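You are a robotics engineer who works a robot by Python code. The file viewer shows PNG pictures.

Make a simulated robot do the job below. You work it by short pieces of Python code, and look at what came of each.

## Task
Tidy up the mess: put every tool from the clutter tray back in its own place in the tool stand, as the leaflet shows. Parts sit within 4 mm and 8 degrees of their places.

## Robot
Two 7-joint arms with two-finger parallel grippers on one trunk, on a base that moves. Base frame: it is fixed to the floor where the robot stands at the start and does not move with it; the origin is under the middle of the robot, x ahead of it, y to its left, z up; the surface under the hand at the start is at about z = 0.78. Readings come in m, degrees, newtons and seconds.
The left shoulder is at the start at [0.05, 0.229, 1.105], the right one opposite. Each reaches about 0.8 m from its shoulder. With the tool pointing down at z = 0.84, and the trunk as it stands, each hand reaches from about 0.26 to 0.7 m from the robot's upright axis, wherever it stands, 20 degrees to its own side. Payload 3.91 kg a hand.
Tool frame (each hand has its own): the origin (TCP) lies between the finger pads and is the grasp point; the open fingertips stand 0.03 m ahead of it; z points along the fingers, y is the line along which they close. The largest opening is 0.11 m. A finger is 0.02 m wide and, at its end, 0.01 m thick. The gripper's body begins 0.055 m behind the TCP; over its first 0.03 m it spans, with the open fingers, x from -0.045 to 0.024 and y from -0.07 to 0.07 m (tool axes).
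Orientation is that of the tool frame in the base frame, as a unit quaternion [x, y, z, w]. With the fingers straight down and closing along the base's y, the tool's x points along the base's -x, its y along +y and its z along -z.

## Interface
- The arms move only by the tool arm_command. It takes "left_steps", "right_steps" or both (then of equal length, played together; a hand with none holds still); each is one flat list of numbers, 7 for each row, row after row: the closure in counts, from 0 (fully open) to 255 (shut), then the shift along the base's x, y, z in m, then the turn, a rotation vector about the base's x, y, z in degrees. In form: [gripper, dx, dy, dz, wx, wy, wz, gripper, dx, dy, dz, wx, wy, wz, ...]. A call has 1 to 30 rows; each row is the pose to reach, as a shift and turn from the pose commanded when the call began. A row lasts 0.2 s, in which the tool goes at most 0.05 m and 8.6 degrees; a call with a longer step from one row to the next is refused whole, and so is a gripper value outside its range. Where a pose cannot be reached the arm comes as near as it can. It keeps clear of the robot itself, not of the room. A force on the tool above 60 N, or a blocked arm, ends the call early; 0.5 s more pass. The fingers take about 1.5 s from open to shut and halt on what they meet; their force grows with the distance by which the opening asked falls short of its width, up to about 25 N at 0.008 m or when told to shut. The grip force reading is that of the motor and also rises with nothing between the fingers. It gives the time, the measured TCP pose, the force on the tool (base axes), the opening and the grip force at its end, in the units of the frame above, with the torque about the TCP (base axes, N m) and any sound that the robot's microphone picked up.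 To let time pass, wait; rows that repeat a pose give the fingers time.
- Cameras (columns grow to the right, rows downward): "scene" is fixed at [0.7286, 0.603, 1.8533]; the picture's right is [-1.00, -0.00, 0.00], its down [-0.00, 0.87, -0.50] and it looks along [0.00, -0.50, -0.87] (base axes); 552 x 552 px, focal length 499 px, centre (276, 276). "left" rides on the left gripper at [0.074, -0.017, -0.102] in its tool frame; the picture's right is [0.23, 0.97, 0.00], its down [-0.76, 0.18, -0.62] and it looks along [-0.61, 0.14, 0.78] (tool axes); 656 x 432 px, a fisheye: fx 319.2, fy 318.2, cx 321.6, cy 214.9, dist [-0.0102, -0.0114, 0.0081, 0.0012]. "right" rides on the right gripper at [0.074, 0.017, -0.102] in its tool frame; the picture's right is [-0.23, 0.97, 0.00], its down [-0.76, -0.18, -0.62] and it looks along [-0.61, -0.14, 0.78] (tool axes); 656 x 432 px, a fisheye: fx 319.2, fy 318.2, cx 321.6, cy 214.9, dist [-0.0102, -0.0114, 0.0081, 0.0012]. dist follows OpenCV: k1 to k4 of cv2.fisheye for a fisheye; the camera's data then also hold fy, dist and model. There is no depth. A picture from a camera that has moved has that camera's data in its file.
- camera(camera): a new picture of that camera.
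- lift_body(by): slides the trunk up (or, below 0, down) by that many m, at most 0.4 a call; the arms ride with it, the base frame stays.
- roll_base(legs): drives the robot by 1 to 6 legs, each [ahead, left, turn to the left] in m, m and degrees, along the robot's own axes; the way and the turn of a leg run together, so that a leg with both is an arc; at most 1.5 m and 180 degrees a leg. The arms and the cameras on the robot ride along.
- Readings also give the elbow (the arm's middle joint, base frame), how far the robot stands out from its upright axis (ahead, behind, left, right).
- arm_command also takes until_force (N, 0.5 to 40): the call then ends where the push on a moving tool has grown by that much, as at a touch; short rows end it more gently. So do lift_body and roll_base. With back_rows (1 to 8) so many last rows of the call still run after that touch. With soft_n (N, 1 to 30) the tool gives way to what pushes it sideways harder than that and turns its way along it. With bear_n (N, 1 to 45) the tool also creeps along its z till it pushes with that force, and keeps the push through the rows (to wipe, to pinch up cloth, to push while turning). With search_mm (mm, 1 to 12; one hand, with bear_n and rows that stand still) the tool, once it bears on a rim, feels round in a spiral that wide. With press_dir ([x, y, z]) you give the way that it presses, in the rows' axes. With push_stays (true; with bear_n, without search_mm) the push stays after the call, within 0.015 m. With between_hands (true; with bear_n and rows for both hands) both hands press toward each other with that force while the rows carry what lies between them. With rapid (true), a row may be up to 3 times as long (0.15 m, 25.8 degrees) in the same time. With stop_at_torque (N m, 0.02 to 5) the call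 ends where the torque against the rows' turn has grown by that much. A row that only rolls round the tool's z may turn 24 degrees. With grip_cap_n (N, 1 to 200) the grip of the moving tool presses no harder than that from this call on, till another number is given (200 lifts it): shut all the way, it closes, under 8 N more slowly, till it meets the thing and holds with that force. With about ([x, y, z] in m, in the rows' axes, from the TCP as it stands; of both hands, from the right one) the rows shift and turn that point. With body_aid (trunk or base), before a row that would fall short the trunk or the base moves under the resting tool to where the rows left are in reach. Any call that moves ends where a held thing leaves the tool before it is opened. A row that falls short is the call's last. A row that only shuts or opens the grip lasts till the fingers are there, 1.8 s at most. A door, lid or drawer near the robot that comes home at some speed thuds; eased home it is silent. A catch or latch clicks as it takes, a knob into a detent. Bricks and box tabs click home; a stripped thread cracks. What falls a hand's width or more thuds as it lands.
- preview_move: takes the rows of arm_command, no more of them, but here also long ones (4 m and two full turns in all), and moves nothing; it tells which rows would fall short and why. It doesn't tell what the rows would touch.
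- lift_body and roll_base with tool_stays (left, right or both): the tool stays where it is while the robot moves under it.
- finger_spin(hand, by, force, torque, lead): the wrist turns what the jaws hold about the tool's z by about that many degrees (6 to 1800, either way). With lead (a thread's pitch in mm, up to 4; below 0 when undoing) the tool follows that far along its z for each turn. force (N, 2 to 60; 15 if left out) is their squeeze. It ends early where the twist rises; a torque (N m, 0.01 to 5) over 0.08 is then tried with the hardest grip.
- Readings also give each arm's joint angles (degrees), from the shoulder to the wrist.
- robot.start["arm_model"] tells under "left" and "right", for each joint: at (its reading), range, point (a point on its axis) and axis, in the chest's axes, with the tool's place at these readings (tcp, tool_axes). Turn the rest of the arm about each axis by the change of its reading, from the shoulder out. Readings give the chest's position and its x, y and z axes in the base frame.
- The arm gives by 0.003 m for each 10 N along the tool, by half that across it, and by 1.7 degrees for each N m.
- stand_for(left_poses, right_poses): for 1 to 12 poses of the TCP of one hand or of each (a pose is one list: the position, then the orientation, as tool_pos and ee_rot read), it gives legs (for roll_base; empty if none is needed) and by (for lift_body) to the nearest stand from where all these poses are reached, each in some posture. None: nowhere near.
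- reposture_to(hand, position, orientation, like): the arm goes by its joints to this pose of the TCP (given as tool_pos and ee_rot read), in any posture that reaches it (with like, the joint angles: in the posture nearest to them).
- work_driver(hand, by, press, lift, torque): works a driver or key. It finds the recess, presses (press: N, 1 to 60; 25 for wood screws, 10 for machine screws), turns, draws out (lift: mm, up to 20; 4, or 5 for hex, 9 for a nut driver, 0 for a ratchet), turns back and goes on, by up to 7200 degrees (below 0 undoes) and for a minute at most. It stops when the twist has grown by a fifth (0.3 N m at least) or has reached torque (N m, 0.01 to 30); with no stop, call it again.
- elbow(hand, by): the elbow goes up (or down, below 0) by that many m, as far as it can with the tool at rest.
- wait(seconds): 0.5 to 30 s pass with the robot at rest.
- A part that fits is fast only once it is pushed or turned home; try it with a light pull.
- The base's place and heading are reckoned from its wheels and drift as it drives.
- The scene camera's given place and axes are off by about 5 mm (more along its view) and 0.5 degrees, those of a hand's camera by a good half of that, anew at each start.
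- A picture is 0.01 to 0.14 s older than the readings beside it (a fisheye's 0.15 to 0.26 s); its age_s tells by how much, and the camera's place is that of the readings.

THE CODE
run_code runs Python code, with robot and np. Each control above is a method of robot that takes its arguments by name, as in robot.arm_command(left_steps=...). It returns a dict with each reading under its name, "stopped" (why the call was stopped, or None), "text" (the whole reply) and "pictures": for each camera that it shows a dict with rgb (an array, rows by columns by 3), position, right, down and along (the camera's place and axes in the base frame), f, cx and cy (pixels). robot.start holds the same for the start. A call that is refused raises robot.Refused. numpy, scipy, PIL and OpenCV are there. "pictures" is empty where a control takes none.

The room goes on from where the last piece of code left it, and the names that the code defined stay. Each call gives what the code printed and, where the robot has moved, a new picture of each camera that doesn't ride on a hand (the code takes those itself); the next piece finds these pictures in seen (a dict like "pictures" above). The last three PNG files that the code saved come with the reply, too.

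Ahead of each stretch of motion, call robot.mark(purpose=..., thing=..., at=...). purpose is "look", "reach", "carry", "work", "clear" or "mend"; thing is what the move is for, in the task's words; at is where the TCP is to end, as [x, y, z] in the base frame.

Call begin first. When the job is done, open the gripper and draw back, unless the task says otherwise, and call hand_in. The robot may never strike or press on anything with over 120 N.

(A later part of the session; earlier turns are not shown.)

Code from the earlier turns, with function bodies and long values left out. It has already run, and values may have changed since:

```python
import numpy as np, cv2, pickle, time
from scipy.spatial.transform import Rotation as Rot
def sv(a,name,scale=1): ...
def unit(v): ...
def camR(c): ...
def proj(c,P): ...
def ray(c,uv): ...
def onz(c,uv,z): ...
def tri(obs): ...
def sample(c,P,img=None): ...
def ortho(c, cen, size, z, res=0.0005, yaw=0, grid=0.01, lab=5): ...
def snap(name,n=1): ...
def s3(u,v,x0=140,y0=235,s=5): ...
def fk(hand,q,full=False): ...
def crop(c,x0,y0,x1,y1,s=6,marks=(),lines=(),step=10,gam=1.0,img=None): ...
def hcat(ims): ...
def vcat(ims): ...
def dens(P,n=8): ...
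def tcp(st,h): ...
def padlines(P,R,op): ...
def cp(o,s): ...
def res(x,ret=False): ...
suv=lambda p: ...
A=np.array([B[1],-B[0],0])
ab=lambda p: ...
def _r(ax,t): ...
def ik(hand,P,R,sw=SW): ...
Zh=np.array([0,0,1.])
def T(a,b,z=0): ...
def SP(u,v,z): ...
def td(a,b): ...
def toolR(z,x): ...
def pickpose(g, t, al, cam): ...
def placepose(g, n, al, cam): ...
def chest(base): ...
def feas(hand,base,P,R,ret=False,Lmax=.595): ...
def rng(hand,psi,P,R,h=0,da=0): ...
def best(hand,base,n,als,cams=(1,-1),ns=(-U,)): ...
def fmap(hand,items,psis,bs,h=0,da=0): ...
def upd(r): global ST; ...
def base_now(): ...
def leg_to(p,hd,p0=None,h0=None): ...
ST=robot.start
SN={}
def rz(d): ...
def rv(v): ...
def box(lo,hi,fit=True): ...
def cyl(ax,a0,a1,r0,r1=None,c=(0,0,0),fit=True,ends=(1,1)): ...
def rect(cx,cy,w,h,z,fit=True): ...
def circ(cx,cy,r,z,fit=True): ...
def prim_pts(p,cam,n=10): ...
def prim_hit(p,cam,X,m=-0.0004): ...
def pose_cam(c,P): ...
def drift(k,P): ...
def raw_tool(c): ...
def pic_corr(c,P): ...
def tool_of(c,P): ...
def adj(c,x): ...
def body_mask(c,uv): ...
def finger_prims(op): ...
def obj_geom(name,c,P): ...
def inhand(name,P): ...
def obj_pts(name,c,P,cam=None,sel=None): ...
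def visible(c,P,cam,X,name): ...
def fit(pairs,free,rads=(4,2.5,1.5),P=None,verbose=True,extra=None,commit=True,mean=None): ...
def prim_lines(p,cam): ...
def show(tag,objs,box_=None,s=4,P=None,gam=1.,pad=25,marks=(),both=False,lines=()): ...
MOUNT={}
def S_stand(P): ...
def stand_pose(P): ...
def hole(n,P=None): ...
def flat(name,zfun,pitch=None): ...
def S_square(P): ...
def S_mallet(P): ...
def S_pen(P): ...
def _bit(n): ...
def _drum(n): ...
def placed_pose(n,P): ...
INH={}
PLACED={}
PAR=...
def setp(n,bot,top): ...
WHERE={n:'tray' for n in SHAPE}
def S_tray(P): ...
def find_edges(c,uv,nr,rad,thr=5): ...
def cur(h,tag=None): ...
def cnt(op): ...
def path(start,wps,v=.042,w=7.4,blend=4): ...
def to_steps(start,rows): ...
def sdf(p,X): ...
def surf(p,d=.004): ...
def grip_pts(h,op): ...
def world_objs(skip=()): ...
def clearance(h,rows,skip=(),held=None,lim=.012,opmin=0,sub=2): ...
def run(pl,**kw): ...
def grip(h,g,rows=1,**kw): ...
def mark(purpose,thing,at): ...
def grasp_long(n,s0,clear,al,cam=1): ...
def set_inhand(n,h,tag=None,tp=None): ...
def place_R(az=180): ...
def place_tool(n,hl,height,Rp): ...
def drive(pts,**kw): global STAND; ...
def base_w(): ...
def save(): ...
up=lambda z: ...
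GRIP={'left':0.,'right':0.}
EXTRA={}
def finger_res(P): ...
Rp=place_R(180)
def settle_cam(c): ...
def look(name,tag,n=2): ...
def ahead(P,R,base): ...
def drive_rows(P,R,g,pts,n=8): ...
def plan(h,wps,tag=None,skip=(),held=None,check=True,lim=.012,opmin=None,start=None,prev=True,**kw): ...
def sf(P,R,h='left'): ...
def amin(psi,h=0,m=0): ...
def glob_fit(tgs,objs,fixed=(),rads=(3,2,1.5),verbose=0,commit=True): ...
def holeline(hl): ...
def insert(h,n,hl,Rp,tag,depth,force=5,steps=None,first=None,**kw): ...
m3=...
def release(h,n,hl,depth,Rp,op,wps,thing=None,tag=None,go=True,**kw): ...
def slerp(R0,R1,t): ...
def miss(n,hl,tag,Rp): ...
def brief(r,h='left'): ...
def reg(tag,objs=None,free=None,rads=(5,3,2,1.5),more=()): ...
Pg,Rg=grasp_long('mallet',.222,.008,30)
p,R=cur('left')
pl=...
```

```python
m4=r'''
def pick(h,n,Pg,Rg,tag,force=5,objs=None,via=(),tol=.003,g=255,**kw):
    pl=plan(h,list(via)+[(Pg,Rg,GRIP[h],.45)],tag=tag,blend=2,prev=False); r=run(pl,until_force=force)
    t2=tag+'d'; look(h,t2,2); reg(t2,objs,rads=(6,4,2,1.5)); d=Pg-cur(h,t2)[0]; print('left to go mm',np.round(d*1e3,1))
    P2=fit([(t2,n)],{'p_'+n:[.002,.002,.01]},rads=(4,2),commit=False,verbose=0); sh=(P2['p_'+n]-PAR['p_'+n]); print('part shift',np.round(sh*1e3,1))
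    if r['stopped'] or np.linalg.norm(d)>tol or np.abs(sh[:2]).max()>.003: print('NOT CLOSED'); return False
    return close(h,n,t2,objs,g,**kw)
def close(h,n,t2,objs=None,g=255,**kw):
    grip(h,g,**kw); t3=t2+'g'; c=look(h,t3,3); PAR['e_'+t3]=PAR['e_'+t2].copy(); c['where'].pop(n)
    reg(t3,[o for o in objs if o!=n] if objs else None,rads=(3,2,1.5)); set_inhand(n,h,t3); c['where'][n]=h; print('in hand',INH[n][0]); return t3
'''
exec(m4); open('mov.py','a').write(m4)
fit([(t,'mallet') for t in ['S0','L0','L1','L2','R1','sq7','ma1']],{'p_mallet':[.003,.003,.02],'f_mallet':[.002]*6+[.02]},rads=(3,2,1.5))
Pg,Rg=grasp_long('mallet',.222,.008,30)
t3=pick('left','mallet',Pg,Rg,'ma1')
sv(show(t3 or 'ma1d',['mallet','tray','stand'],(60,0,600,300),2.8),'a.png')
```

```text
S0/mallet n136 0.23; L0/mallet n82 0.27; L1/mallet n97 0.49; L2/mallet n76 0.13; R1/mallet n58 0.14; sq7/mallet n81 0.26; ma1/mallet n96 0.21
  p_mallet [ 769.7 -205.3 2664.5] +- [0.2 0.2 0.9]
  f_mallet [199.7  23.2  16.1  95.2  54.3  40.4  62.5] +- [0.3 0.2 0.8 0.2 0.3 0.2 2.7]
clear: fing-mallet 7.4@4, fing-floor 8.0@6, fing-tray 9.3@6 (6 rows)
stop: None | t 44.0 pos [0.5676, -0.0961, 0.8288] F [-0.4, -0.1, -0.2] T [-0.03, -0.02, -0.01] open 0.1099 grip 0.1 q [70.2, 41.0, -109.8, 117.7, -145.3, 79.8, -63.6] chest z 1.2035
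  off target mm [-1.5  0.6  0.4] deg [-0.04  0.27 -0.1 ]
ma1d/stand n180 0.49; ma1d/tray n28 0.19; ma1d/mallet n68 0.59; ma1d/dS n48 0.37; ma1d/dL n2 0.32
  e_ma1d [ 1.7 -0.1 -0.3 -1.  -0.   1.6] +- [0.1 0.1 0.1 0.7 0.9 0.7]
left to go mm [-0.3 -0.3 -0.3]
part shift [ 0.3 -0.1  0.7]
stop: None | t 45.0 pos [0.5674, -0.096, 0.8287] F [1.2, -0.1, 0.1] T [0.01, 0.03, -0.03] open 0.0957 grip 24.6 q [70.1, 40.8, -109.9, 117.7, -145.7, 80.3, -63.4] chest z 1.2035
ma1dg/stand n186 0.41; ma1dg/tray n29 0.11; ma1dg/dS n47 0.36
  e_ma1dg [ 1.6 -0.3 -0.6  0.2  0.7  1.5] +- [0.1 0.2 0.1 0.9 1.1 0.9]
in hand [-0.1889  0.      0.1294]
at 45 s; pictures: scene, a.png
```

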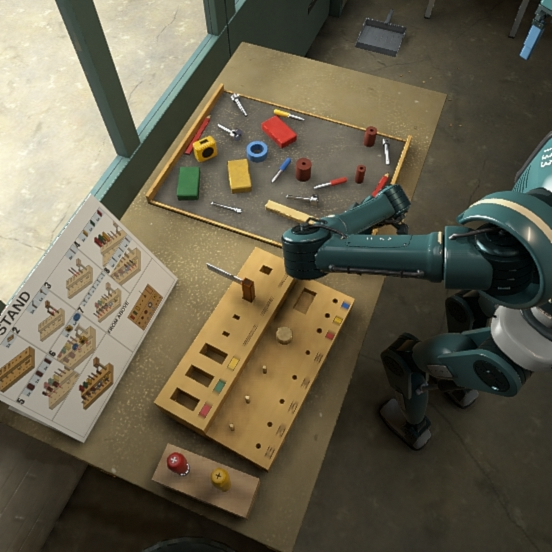

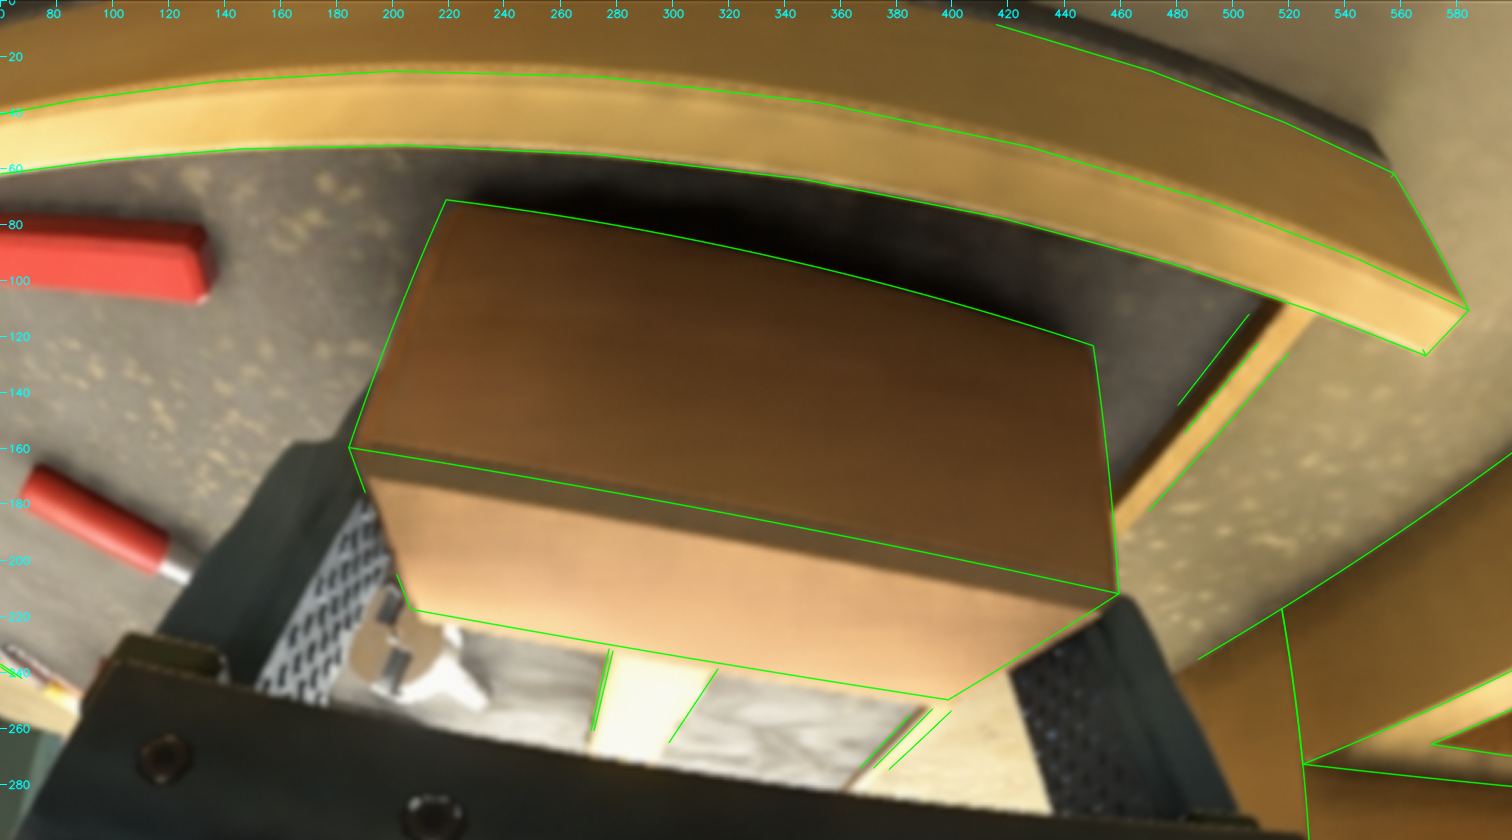

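```python
Ph,Rh=place_tool('mallet','mallet',0.03,Rp); p0,R0_=cur('left',t3)
pl=plan('left',[(p0+up(.09),R0_,255,.6),(p0+.15*(Ph-p0)*[1,1,0]+up(.24),slerp(R0_,Rh,.25),255),(Ph+up(.03)+.25*(p0-Ph)*[1,1,0],slerp(R0_,Rh,.85),255),(Ph,Rh,255,.6)],tag=t3,held='mallet',lim=.03)
print(Ph)
```

```text
clear: held-floor 2.0@1, fing-floor 10.0@1, held-table 10.1@1, fing-tray 16.4@1, fing-table 18.1@1, held-tray 22.8@1, held-stand 30.0@25 (25 rows)
every row is in reach
[0.7735 0.0445 1.1183]
at 45 s; pictures: scene
```

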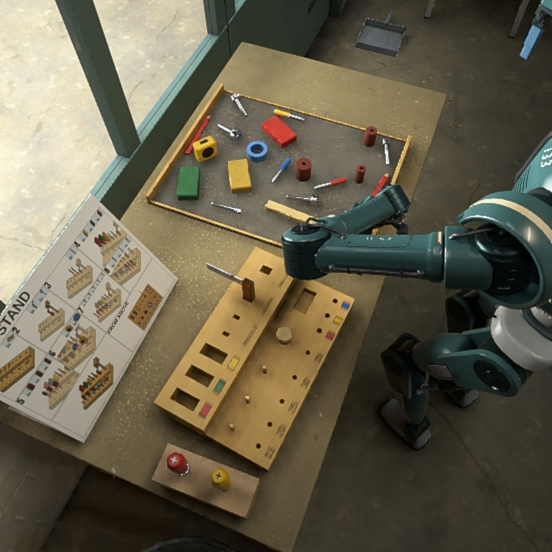

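```python
P15,_=place_tool('mallet','mallet',0.015,Rp)
pl=plan('left',[(p0+up(.09),R0_,255,.6),(p0+.15*(Ph-p0)*[1,1,0]+up(.24),slerp(R0_,Rh,.25),255),(Ph+up(.03)+.25*(p0-Ph)*[1,1,0],slerp(R0_,Rh,.85),255),(Ph+up(.01),Rh,255,.6),(P15,Rh,255,.4)],tag=t3,held='mallet',lim=.02,prev=False)
mark('carry','mallet',place_tool('mallet','mallet',-.05,Rp)[0]); run(pl)
look('left','ma2',4); c=look('scene','S9',4); c['where']['mallet']='left'; c['mate']={'left':'ma2'}
reg('ma2'); miss('mallet','mallet','ma2',Rp)
sv(show('ma2',['mallet','tray','stand'],(60,0,600,300),2.8),'a.png'); sv(show('S9',['mallet','stand'],(220,190,320,310),7,both=True),'b.png')
```

```text
clear: held-floor 2.3@1, fing-floor 10.3@1, held-table 10.4@1, held-stand 15.0@26, fing-tray 16.5@1, fing-table 18.4@1 (26 rows)
stop: None | t 50.7 pos [0.7712, 0.0504, 1.1052] F [0.0, -0.5, -2.2] T [0.04, -0.02, -0.01] open 0.0957 grip 24.8 q [79.8, 95.2, -81.3, 91.9, -30.9, 70.5, -80.2] chest z 1.2038
  off target mm [-1.6 -0.6  1.9] deg [-0.13 -0.3   0.3 ]
ma2/stand n19 0.07; ma2/tray n106 0.29; ma2/yel n78 0.23; ma2/grn n85 0.21; ma2/red n87 0.34; ma2/dS n57 0.19; ma2/dM n53 0.15; ma2/dL n43 0.13; ma2/roll n55 0.10; ma2/tape n85 0.31
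  e_ma2 [ 0.6  1.1 -0.4  0.3 -0.4 -0.2] +- [0.5 0.4 0.5 1.1 0.9 0.6]
foot - hole (u,v,z) mm [-0.25  0.15 16.47] turn deg [0.31 0.12 0.26]
at 51 s; pictures: scene, a.png, b.png
```

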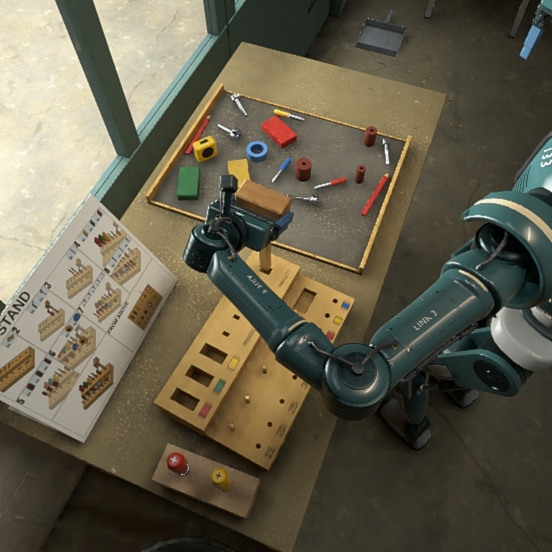

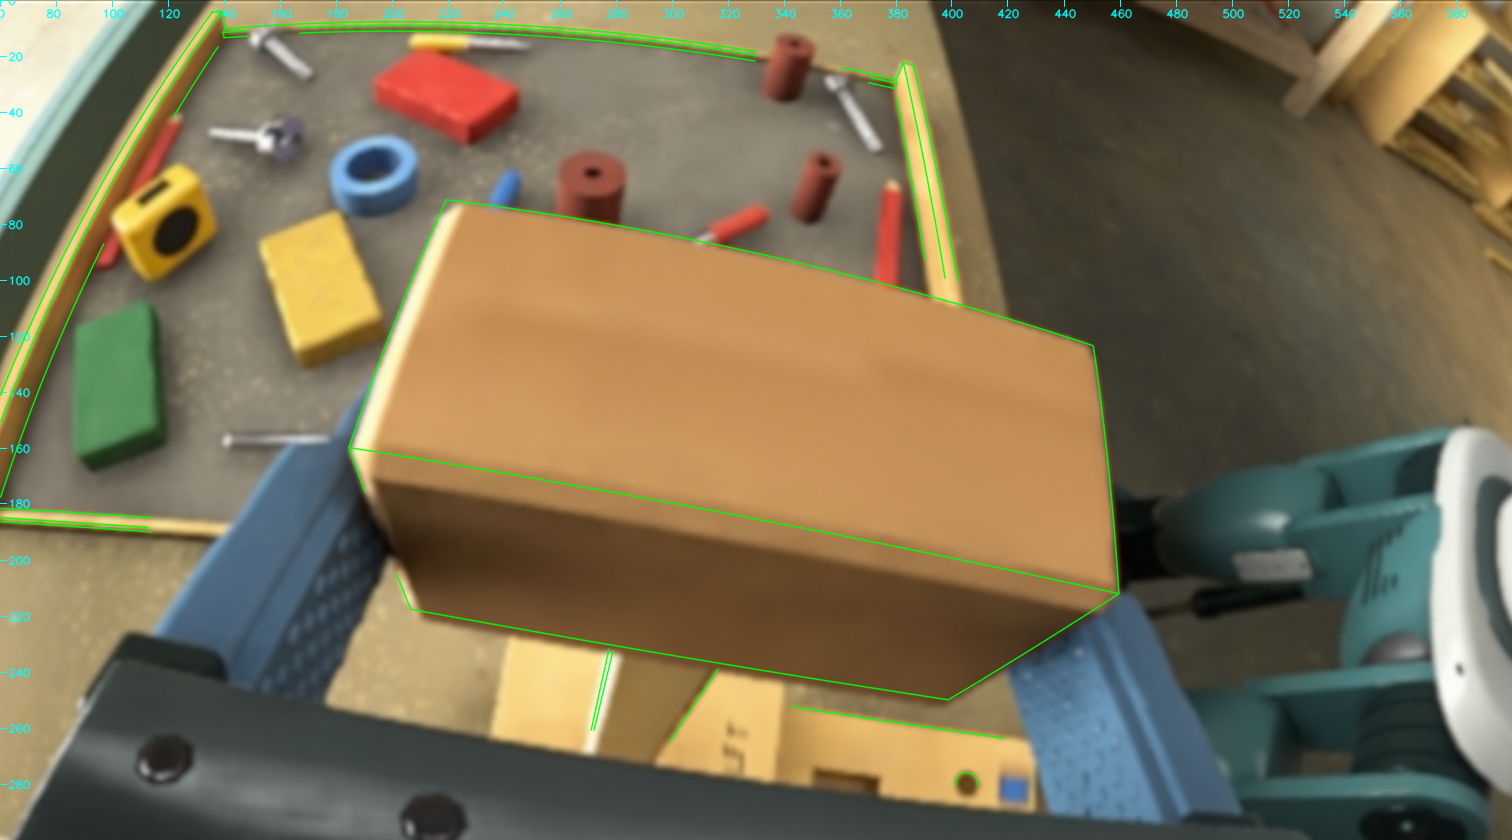

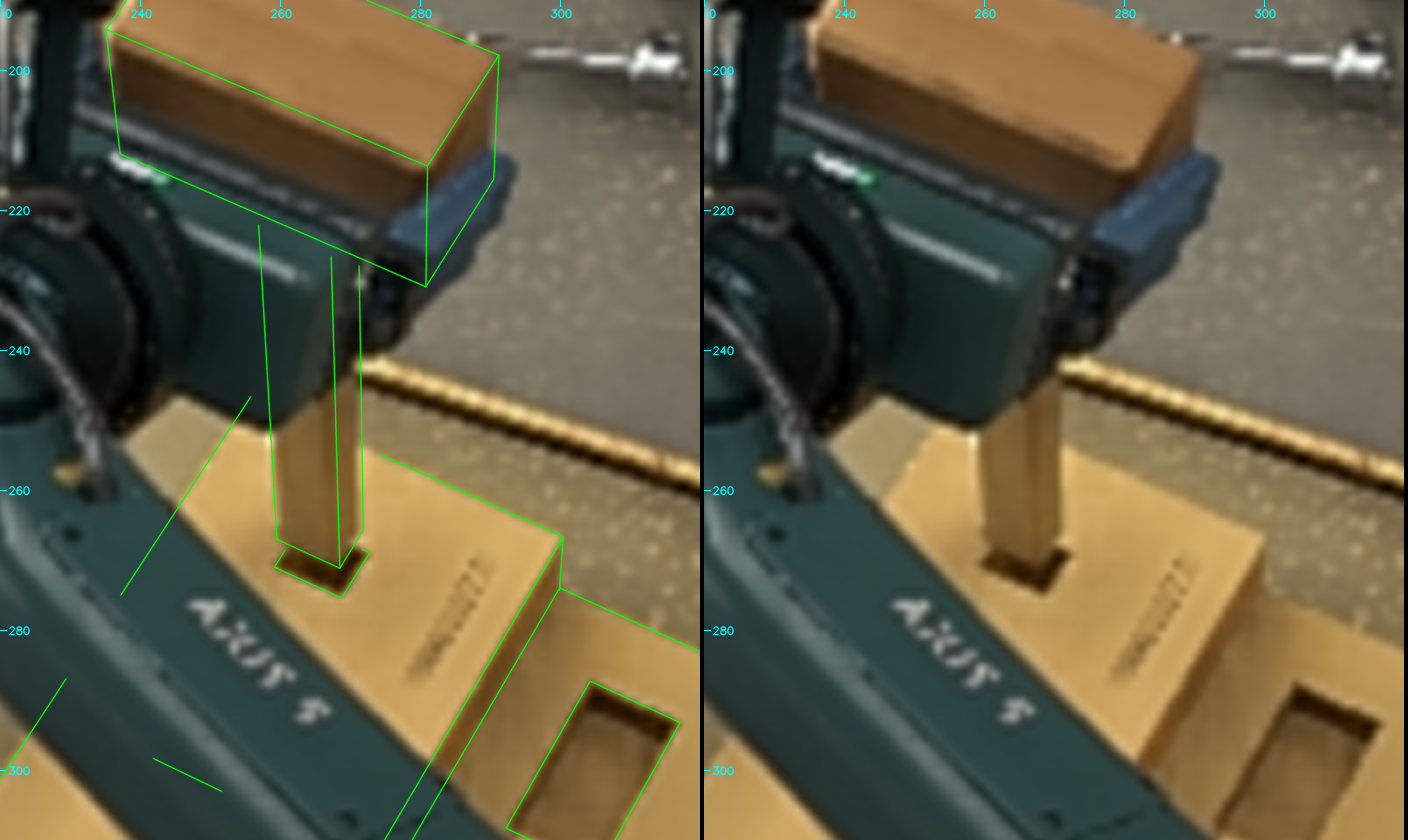

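```python
m5=r'''
_bm=globals().get('_bm',body_mask)
def body_mask(c,uv):
    ok=_bm(c,uv)
    if 'roi' in c:
        x0,y0,x1,y1=c['roi']; ok&=(uv[:,0]>x0)&(uv[:,0]<x1)&(uv[:,1]>y0)&(uv[:,1]<y1)
    return ok
'''
exec(m5); open('mov.py','a').write(m5)
SN['S9']['roi']=(255,255,276,279)
P2=fit([('S9','mallet',[0])],{'h_mallet':[.003,.003,.003,0,0,0]},rads=(2,1.5),commit=False,extra=lambda P:[(cur('left','ma2')[1]@P['h_mallet'][:3])[2]/.0003])
print(stand_pose(PAR)[1].T@cur('left','ma2')[1]@P2['h_mallet'][:3]*1e3)
sv(show('S9',['mallet','stand'],(252,255,280,281),24,both=True),'b.png')
```

```text
S9/mallet n25 0.12
  h_mallet [-0.  -0.8 -0.1  0.   0.   0. ] +- [0.4 0.6 0.6 0.  0.  0. ]
[-0.0753  0.8171  0.0015]
at 51 s; pictures: b.png
```

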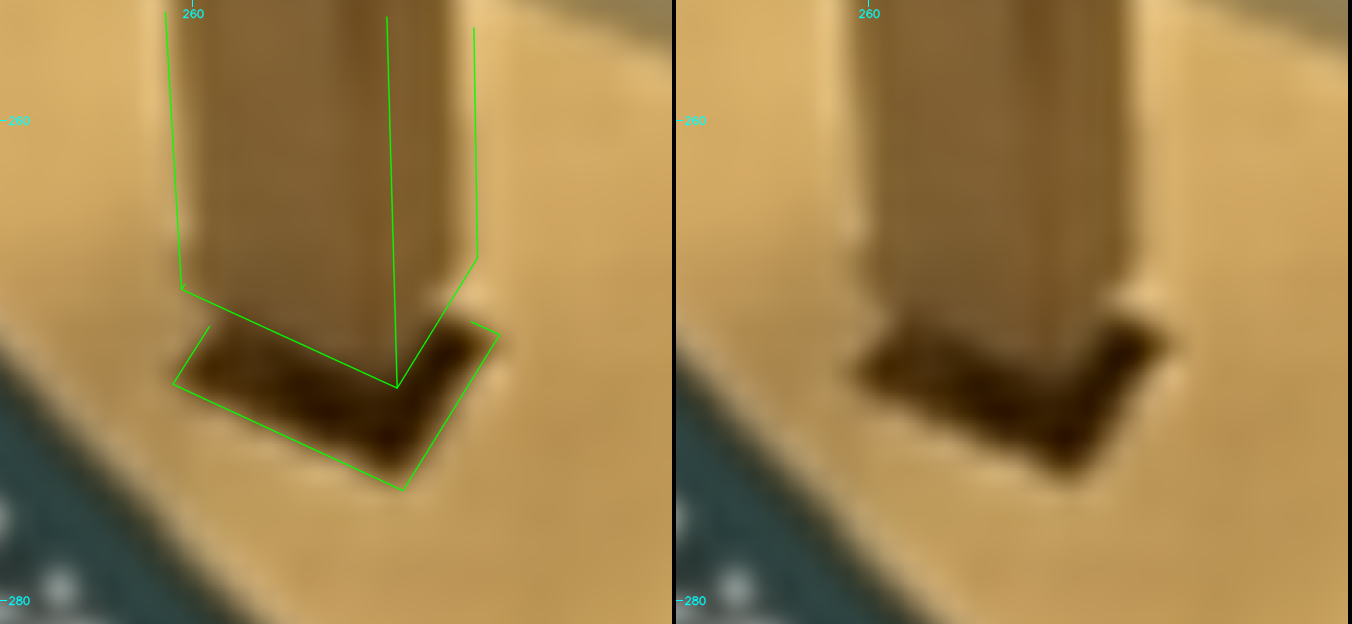

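```python
PAR['h_mallet']=P2['h_mallet']*.5
zs=np.r_[.013,.009,.005,.002,-.001,-.004,np.arange(-.009,-.046,-.005),np.arange(-.047,-.076,-.003)]
r=insert('left','mallet','mallet',Rp,'ma2',.07,steps=zs)
look('left','ma3',3); c=look('scene','S10',3); c['where']['mallet']='left'; c['mate']={'left':'ma3'}
reg('ma3'); miss('mallet','mallet','ma3',Rp)
sv(show('ma3',['mallet','tray','stand'],(60,0,600,300),2.2),'a.png')
```

```text
clear: all over 8 mm (9 rows)
stop: stopped in row 23 (left hand): the force on the tool changed by as much as was asked; the  | t 55.8 pos [0.7729, 0.0492, 1.0246] F [-0.6, -0.4, -0.1] T [0.02, 0.06, 0.02] open 0.0957 grip 25.2 q [72.1, 92.5, -88.3, 88.7, -24.9, 64.7, -94.4] chest z 1.2038
  off target mm [ 0.5 -2.  10.3] deg [-0.23  0.22 -0.17]
foot height mm -63.62574085521378
ma3/stand n10 0.32; ma3/tray n79 0.25; ma3/yel n88 0.26; ma3/grn n84 0.16; ma3/red n51 0.51; ma3/dS n59 0.21; ma3/dM n10 0.09; ma3/dL n59 0.13; ma3/roll n56 0.07; ma3/tape n84 0.32
  e_ma3 [ 0.3  1.9 -0.9  0.9  1.2 -0.6] +- [0.4 0.3 0.5 1.2 0.9 0.7]
foot - hole (u,v,z) mm [  0.12  -0.34 -64.41] turn deg [-0.23 -0.16 -0.24]
at 56 s; pictures: scene, a.png
```

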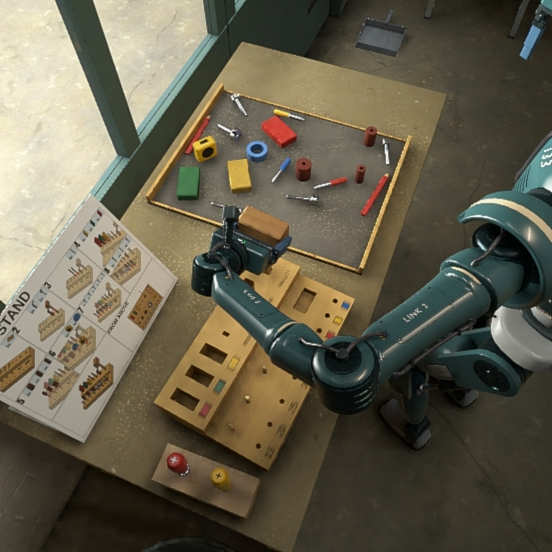

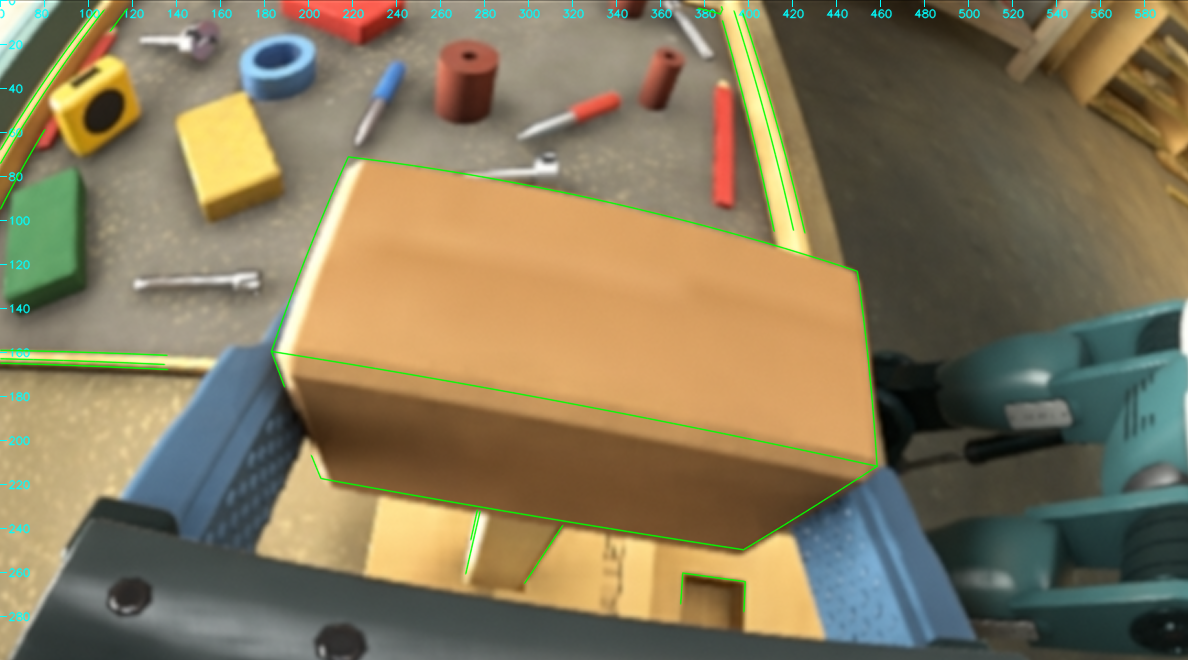

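```python
p,R=cur('left')
r=release('left','mallet','mallet',.065,Rp,.11,[-R[:,2]*.04,-R[:,2]*.065+up(.02)])
look('left','ma4',2); look('scene','S11',2)
cam=pose_cam(SN['S0'],PAR); zt=PAR['zt'][0]
BR=onz(cam,(531/3,836/3),zt+.002); BL=onz(cam,(252/3,1327/3),zt+.002); e=unit(BL-BR); d=ray(cam,(272/3,585/3)); t=((BR-cam['position'])@e)/(d@e); TR=cam['position']+t*d
print(ab(BR),ab(BL),ab(TR),TR[2],np.linalg.norm(BL-BR),np.linalg.norm(TR-BR)); print(tri([(cam,(531/3,836/3)),(pose_cam(SN['L2'],PAR),(587,166.3))]))
LF=(BL,-e,unit(TR-BR),np.linalg.norm(BL-BR),np.linalg.norm(TR-BR)); ln=np.cross(LF[1],LF[2]); print(ln)
def leaf(tag,x0=0,x1=1,y0=0,y1=1,res=.0003):
    c=SN[tag]; xs=np.arange(x0*LF[3],x1*LF[3],res); ys=np.arange(y1*LF[4],y0*LF[4],-res); X,Y_=np.meshgrid(xs,ys)
    return sample(pose_cam(c,PAR),LF[0]+X[...,None]*LF[1]+Y_[...,None]*LF[2],c['rgb'])
EXTRA['leaflet']=(BL,np.c_[LF[1],LF[2],ln],[box([0,0,-.01],[LF[3],LF[4],0])])
sv(leaf('S0'),'a.png'); sv(show('ma4',['mallet','stand','square'],(60,0,600,330),2.2),'b.png')
```

```text
clear: fing-mallet 6.5@4 (6 rows)
stop: None | t 57.7 pos [0.7983, 0.1024, 1.0766] F [-0.2, -0.2, -0.3] T [-0.01, 0.0, 0.01] open 0.1096 grip 0.2 q [74.5, 96.7, -82.4, 82.6, -26.4, 77.5, -91.3] chest z 1.2038
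  off target mm [-0.2  3.  -0.5] deg [ 0.25 -0.03 -0.12]
[0.476 0.367] [0.475 0.787] [0.624 0.368] 1.0408098864467257 0.4191651737824773 0.29716072112030756
(array([0.9871, 0.0119, 0.7829]), [array([0.1, 0.1]), array([-0. ,  0.2])])
[-0.8079  0.3117  0.5001]
at 58 s; pictures: scene, a.png, b.png
```

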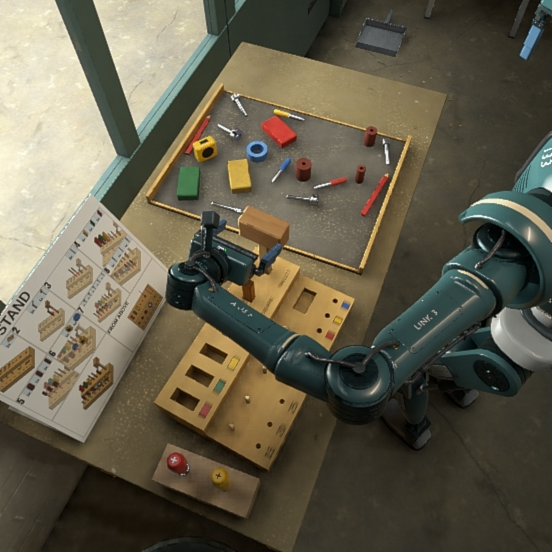

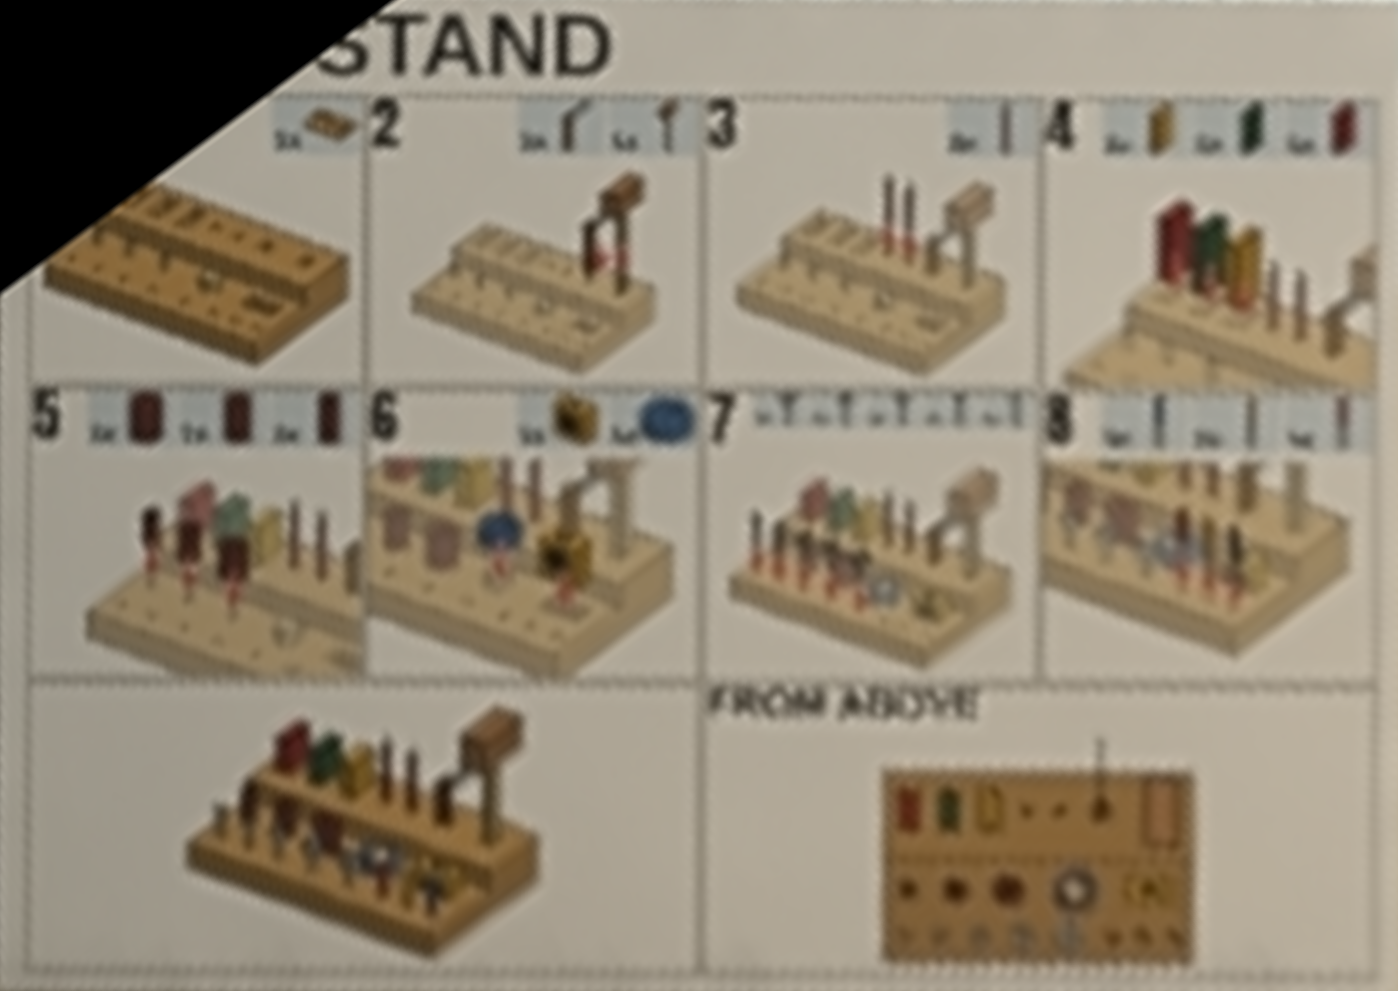

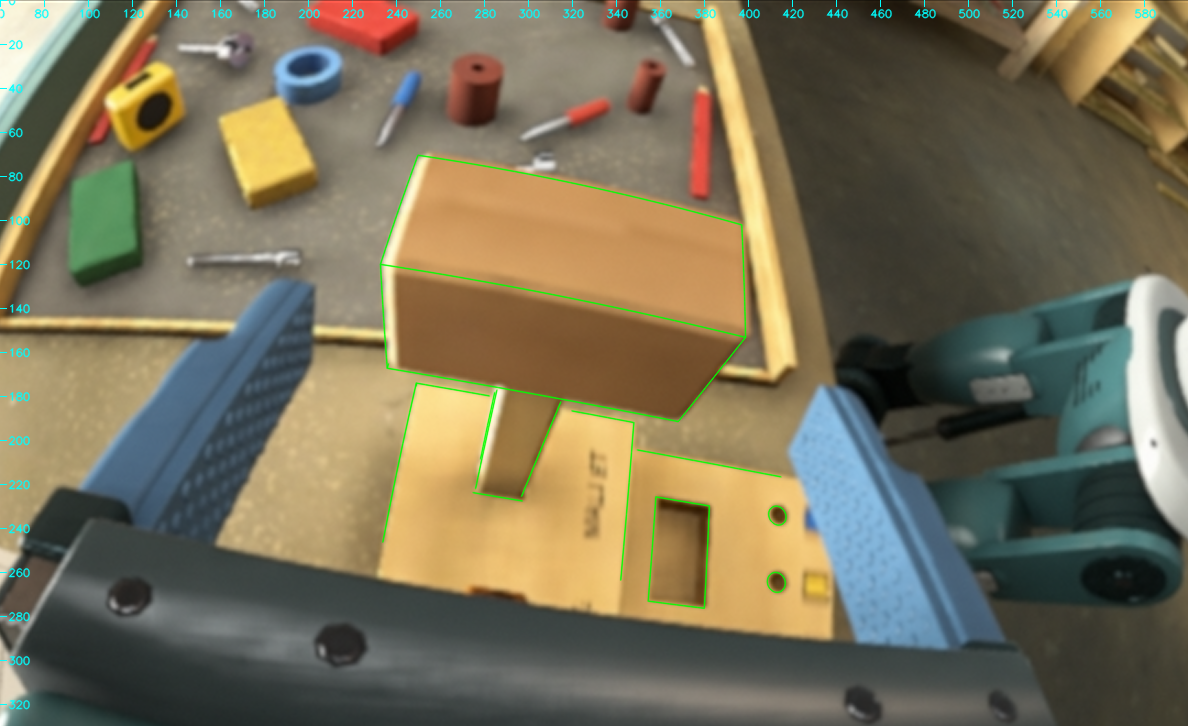

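```python
kp=np.array([(900,180),(1005,105),(1288,265),(308,505),(565,553),(575,418),(810,540),(1210,540),(400,745),(430,880),(1148,888),(1210,250),(930,595)],float)
KP=LF[0]+(kp[:,:1]*.0003)*LF[1]+(LF[4]-kp[:,1:]*.0003)*LF[2]; wts=np.array([3,1,2,2,3,1,1,2,2,1,1,1,1])
def fake(P,R,h='left',op=.11):
    Rm,pm=MOUNT[h]; c=dict(SN['ma4' if h=='left' else 'R4']); c['position']=P+R@pm; c['right'],c['down'],c['along']=(R@Rm).T; return c
def vis_simple(P,R,X,op=.11,h='left'):
    c=fake(P,R,h); uv=proj(c,X); ok=body_mask(c,uv)&(uv[:,1]>12)
    for q in finger_prims(op): ok&=~prim_hit(q,R.T@(c['position']-P),(X-P)@R,.003)
    return ok,uv,c
out=[]
for yaw in (0,-15,-30,-45):
  for tilt in (0,8,16):
    z=rz(yaw)@A*np.cos(np.radians(tilt))-Zh*np.sin(np.radians(tilt)); R=toolR(z,Zh)
    for ca in (.33,.36,.39,.42):
      for cb in (.5,.54,.58,.62):
        for cz in (1.02,1.05,1.08):
            P=T(ca,cb,cz)-R@MOUNT['left'][1]
            if P[2]<.95 or ((P+R[:,2]*.03+np.outer([1,-1],R[:,1]*.07))-LF[0]).dot(ln).min()<.04: continue
            ok,uv,c=vis_simple(P,R,KP); d=KP-c['position']; D=np.linalg.norm(d,axis=1); q=np.sqrt(np.abs(d@ln)/D)/D
            out.append(((ok*wts*q**2).sum(),yaw,tilt,ca,cb,cz,''.join('01'[int(o)] for o in ok),np.round(D[[0,4]],2),P,R))
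out.sort(key=lambda x:-x[0])
for o in out[:10]: print(o[:8],feas('left',base_w(),o[8],o[9]))
```

```text
(np.float64(273.21757033390855), 0, 16, 0.39, 0.58, 1.05, '1111111100011', array([0.22, 0.22])) 22
(np.float64(268.72909758046285), -45, 16, 0.42, 0.54, 1.08, '1110110110011', array([0.2 , 0.23])) 22
(np.float64(257.22754143207266), 0, 16, 0.42, 0.5, 1.08, '1111011100011', array([0.2 , 0.25])) 22
(np.float64(251.93432474391713), -15, 8, 0.39, 0.5, 1.05, '1010110111011', array([0.22, 0.24])) 22
(np.float64(248.95969313406817), -45, 0, 0.39, 0.58, 1.05, '1110110110011', array([0.22, 0.22])) 22
(np.float64(241.57635344441866), 0, 16, 0.36, 0.62, 1.05, '1111111111010', array([0.26, 0.24])) 22
(np.float64(241.36645245622006), 0, 8, 0.39, 0.5, 1.05, '1111011100011', array([0.22, 0.24])) 22
(np.float64(237.33627889949506), -15, 16, 0.42, 0.5, 1.08, '1110010110011', array([0.2 , 0.25])) 22
(np.float64(234.28034349828346), -45, 8, 0.42, 0.54, 1.08, '1110110100010', array([0.2 , 0.23])) 22
(np.float64(231.31516507030125), 0, 16, 0.39, 0.62, 1.05, '1110111110010', array([0.24, 0.21])) 22
at 58 s; pictures: none, as the robot has not moved
```

```python
Pl,Rl=out[1][8],out[1][9]; p,R=cur('left')
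pl=plan('left',[(p+.4*(Pl-p)*[1,1,0]+up(.0),slerp(R,Rl,.3),0),(Pl,Rl,0)],lim=.04)
```

```text
clear: fing-mallet 32.6@1 (11 rows)
every row is in reach
at 58 s; pictures: scene
```

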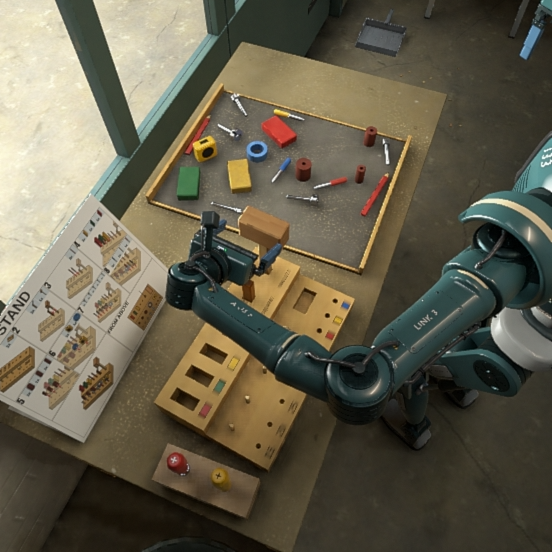

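```python
mark('look','leaflet',Pl); run(pl)
look('left','lf1',12); look('scene','S12',2)
sv(SN['lf1']['rgb'],'a.png',2); sv(leaf('lf1',0.15,1,0,1,.00024),'b.png')
```

```text
stop: None | t 60.3 pos [1.0126, 0.122, 0.9809] F [0.3, 0.3, 0.0] T [0.02, 0.01, 0.05] open 0.1096 grip 0.0 q [56.3, 78.4, -87.1, 46.0, 19.4, 48.0, -111.3] chest z 1.2038
  off target mm [-0.1 -1.2 -0.4] deg [-0.41 -0.26  0.07]
at 60 s; pictures: scene, a.png, b.png
```

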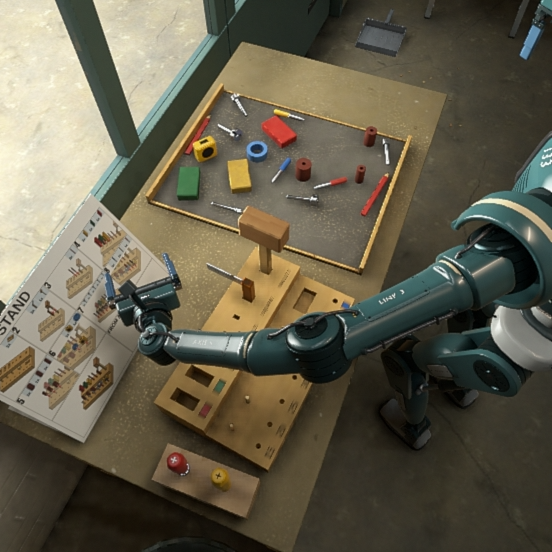

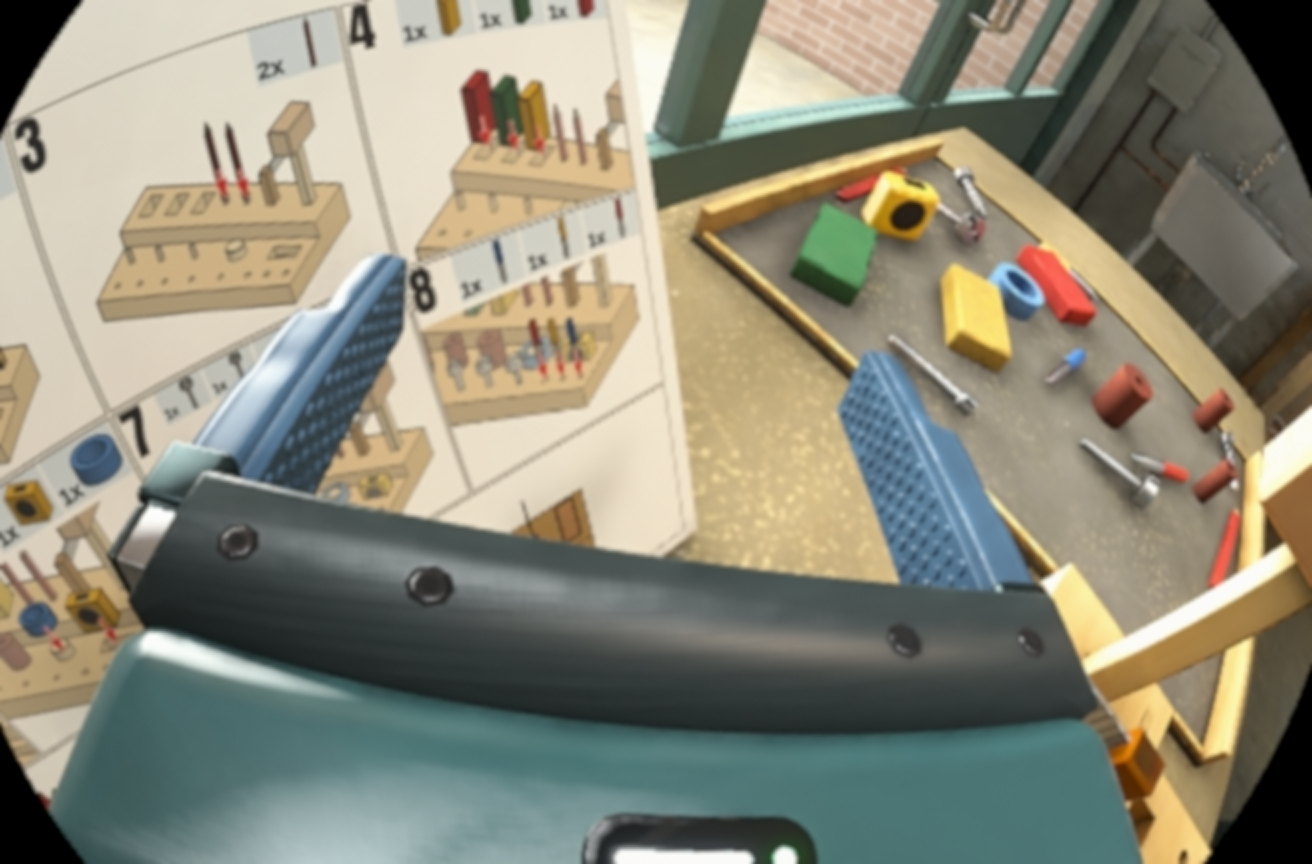

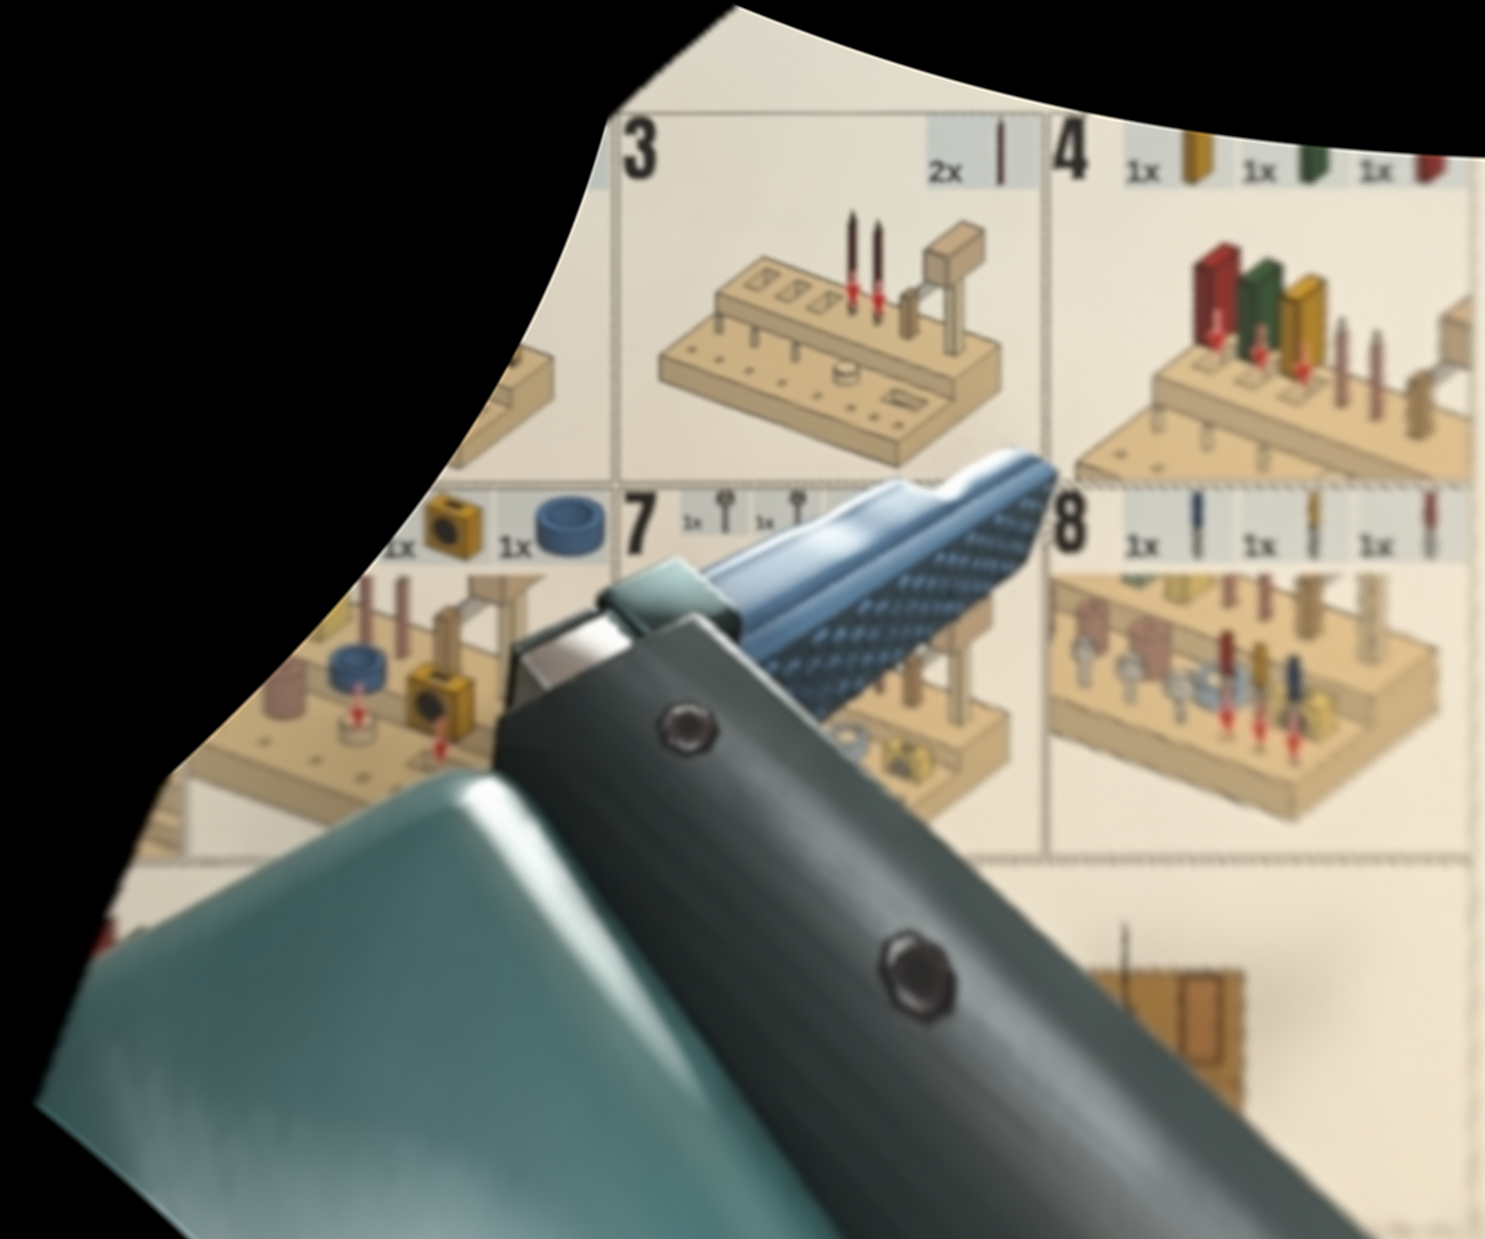

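```python
c=SN['ma4']; cam=pose_cam(c,PAR); p,R=tool_of(c,PAR)
ims=[]
for sgn in (-1,1):
    ys,zs=np.meshgrid(np.arange(0.050,0.085,.0001),np.arange(.035,-.045,-.0001)); X=np.stack([np.full(ys.shape,.0097),sgn*ys,zs],-1)@R.T+p
    im=np.clip(sample(cam,X,c['rgb']),0,255).astype(np.uint8).copy()
    for y in range(55,85,5): cv2.line(im,((y-50)*10,0),((y-50)*10,800),(0,255,255),1); cv2.putText(im,str(y-55),((y-50)*10+2,12),0,.4,(0,255,255),1)
    for z in range(30,-45,-10): cv2.line(im,(0,(35-z)*10),(350,(35-z)*10),(0,255,255),1); cv2.putText(im,str(z),(2,(35-z)*10-2),0,.4,(0,255,255),1)
    ims.append(im)
sv(hcat(ims),'a.png')
PAR['pen'][:3]=[.149,.013,.007]
fit([(t,'penN') for t in ['S0','L0','R0','R1','L1','R2','ma1','ma1d','ma1dg','sq3','ma4','ma3']],{'p_penN':[.003,.003,.02],'pen':[.002,0,0,0]},rads=(3,2,1.5))
sv(hcat([show('ma1dg',['penN'],(0,50,150,130),5),show('R0',['penN'],(320,100,440,170),6)]),'b.png')
```

```text
S0/penN n90 0.45; L0/penN n60 0.58; R0/penN n57 0.46; R1/penN n89 0.61; L1/penN n76 0.43; R2/penN n43 0.30; ma1/penN n23 0.80; ma1d/penN n37 0.81; ma1dg/penN n33 1.02; sq3/penN n6 0.44; ma4/penN n87 0.52; ma3/penN n84 0.43
  p_penN [  517.9  -181.2 -2090.8] +- [0.1 0.2 2. ]
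  pen [146.6  13.    7.   15. ] +- [0.2 0.  0.  0. ]
at 60 s; pictures: a.png, b.png
```

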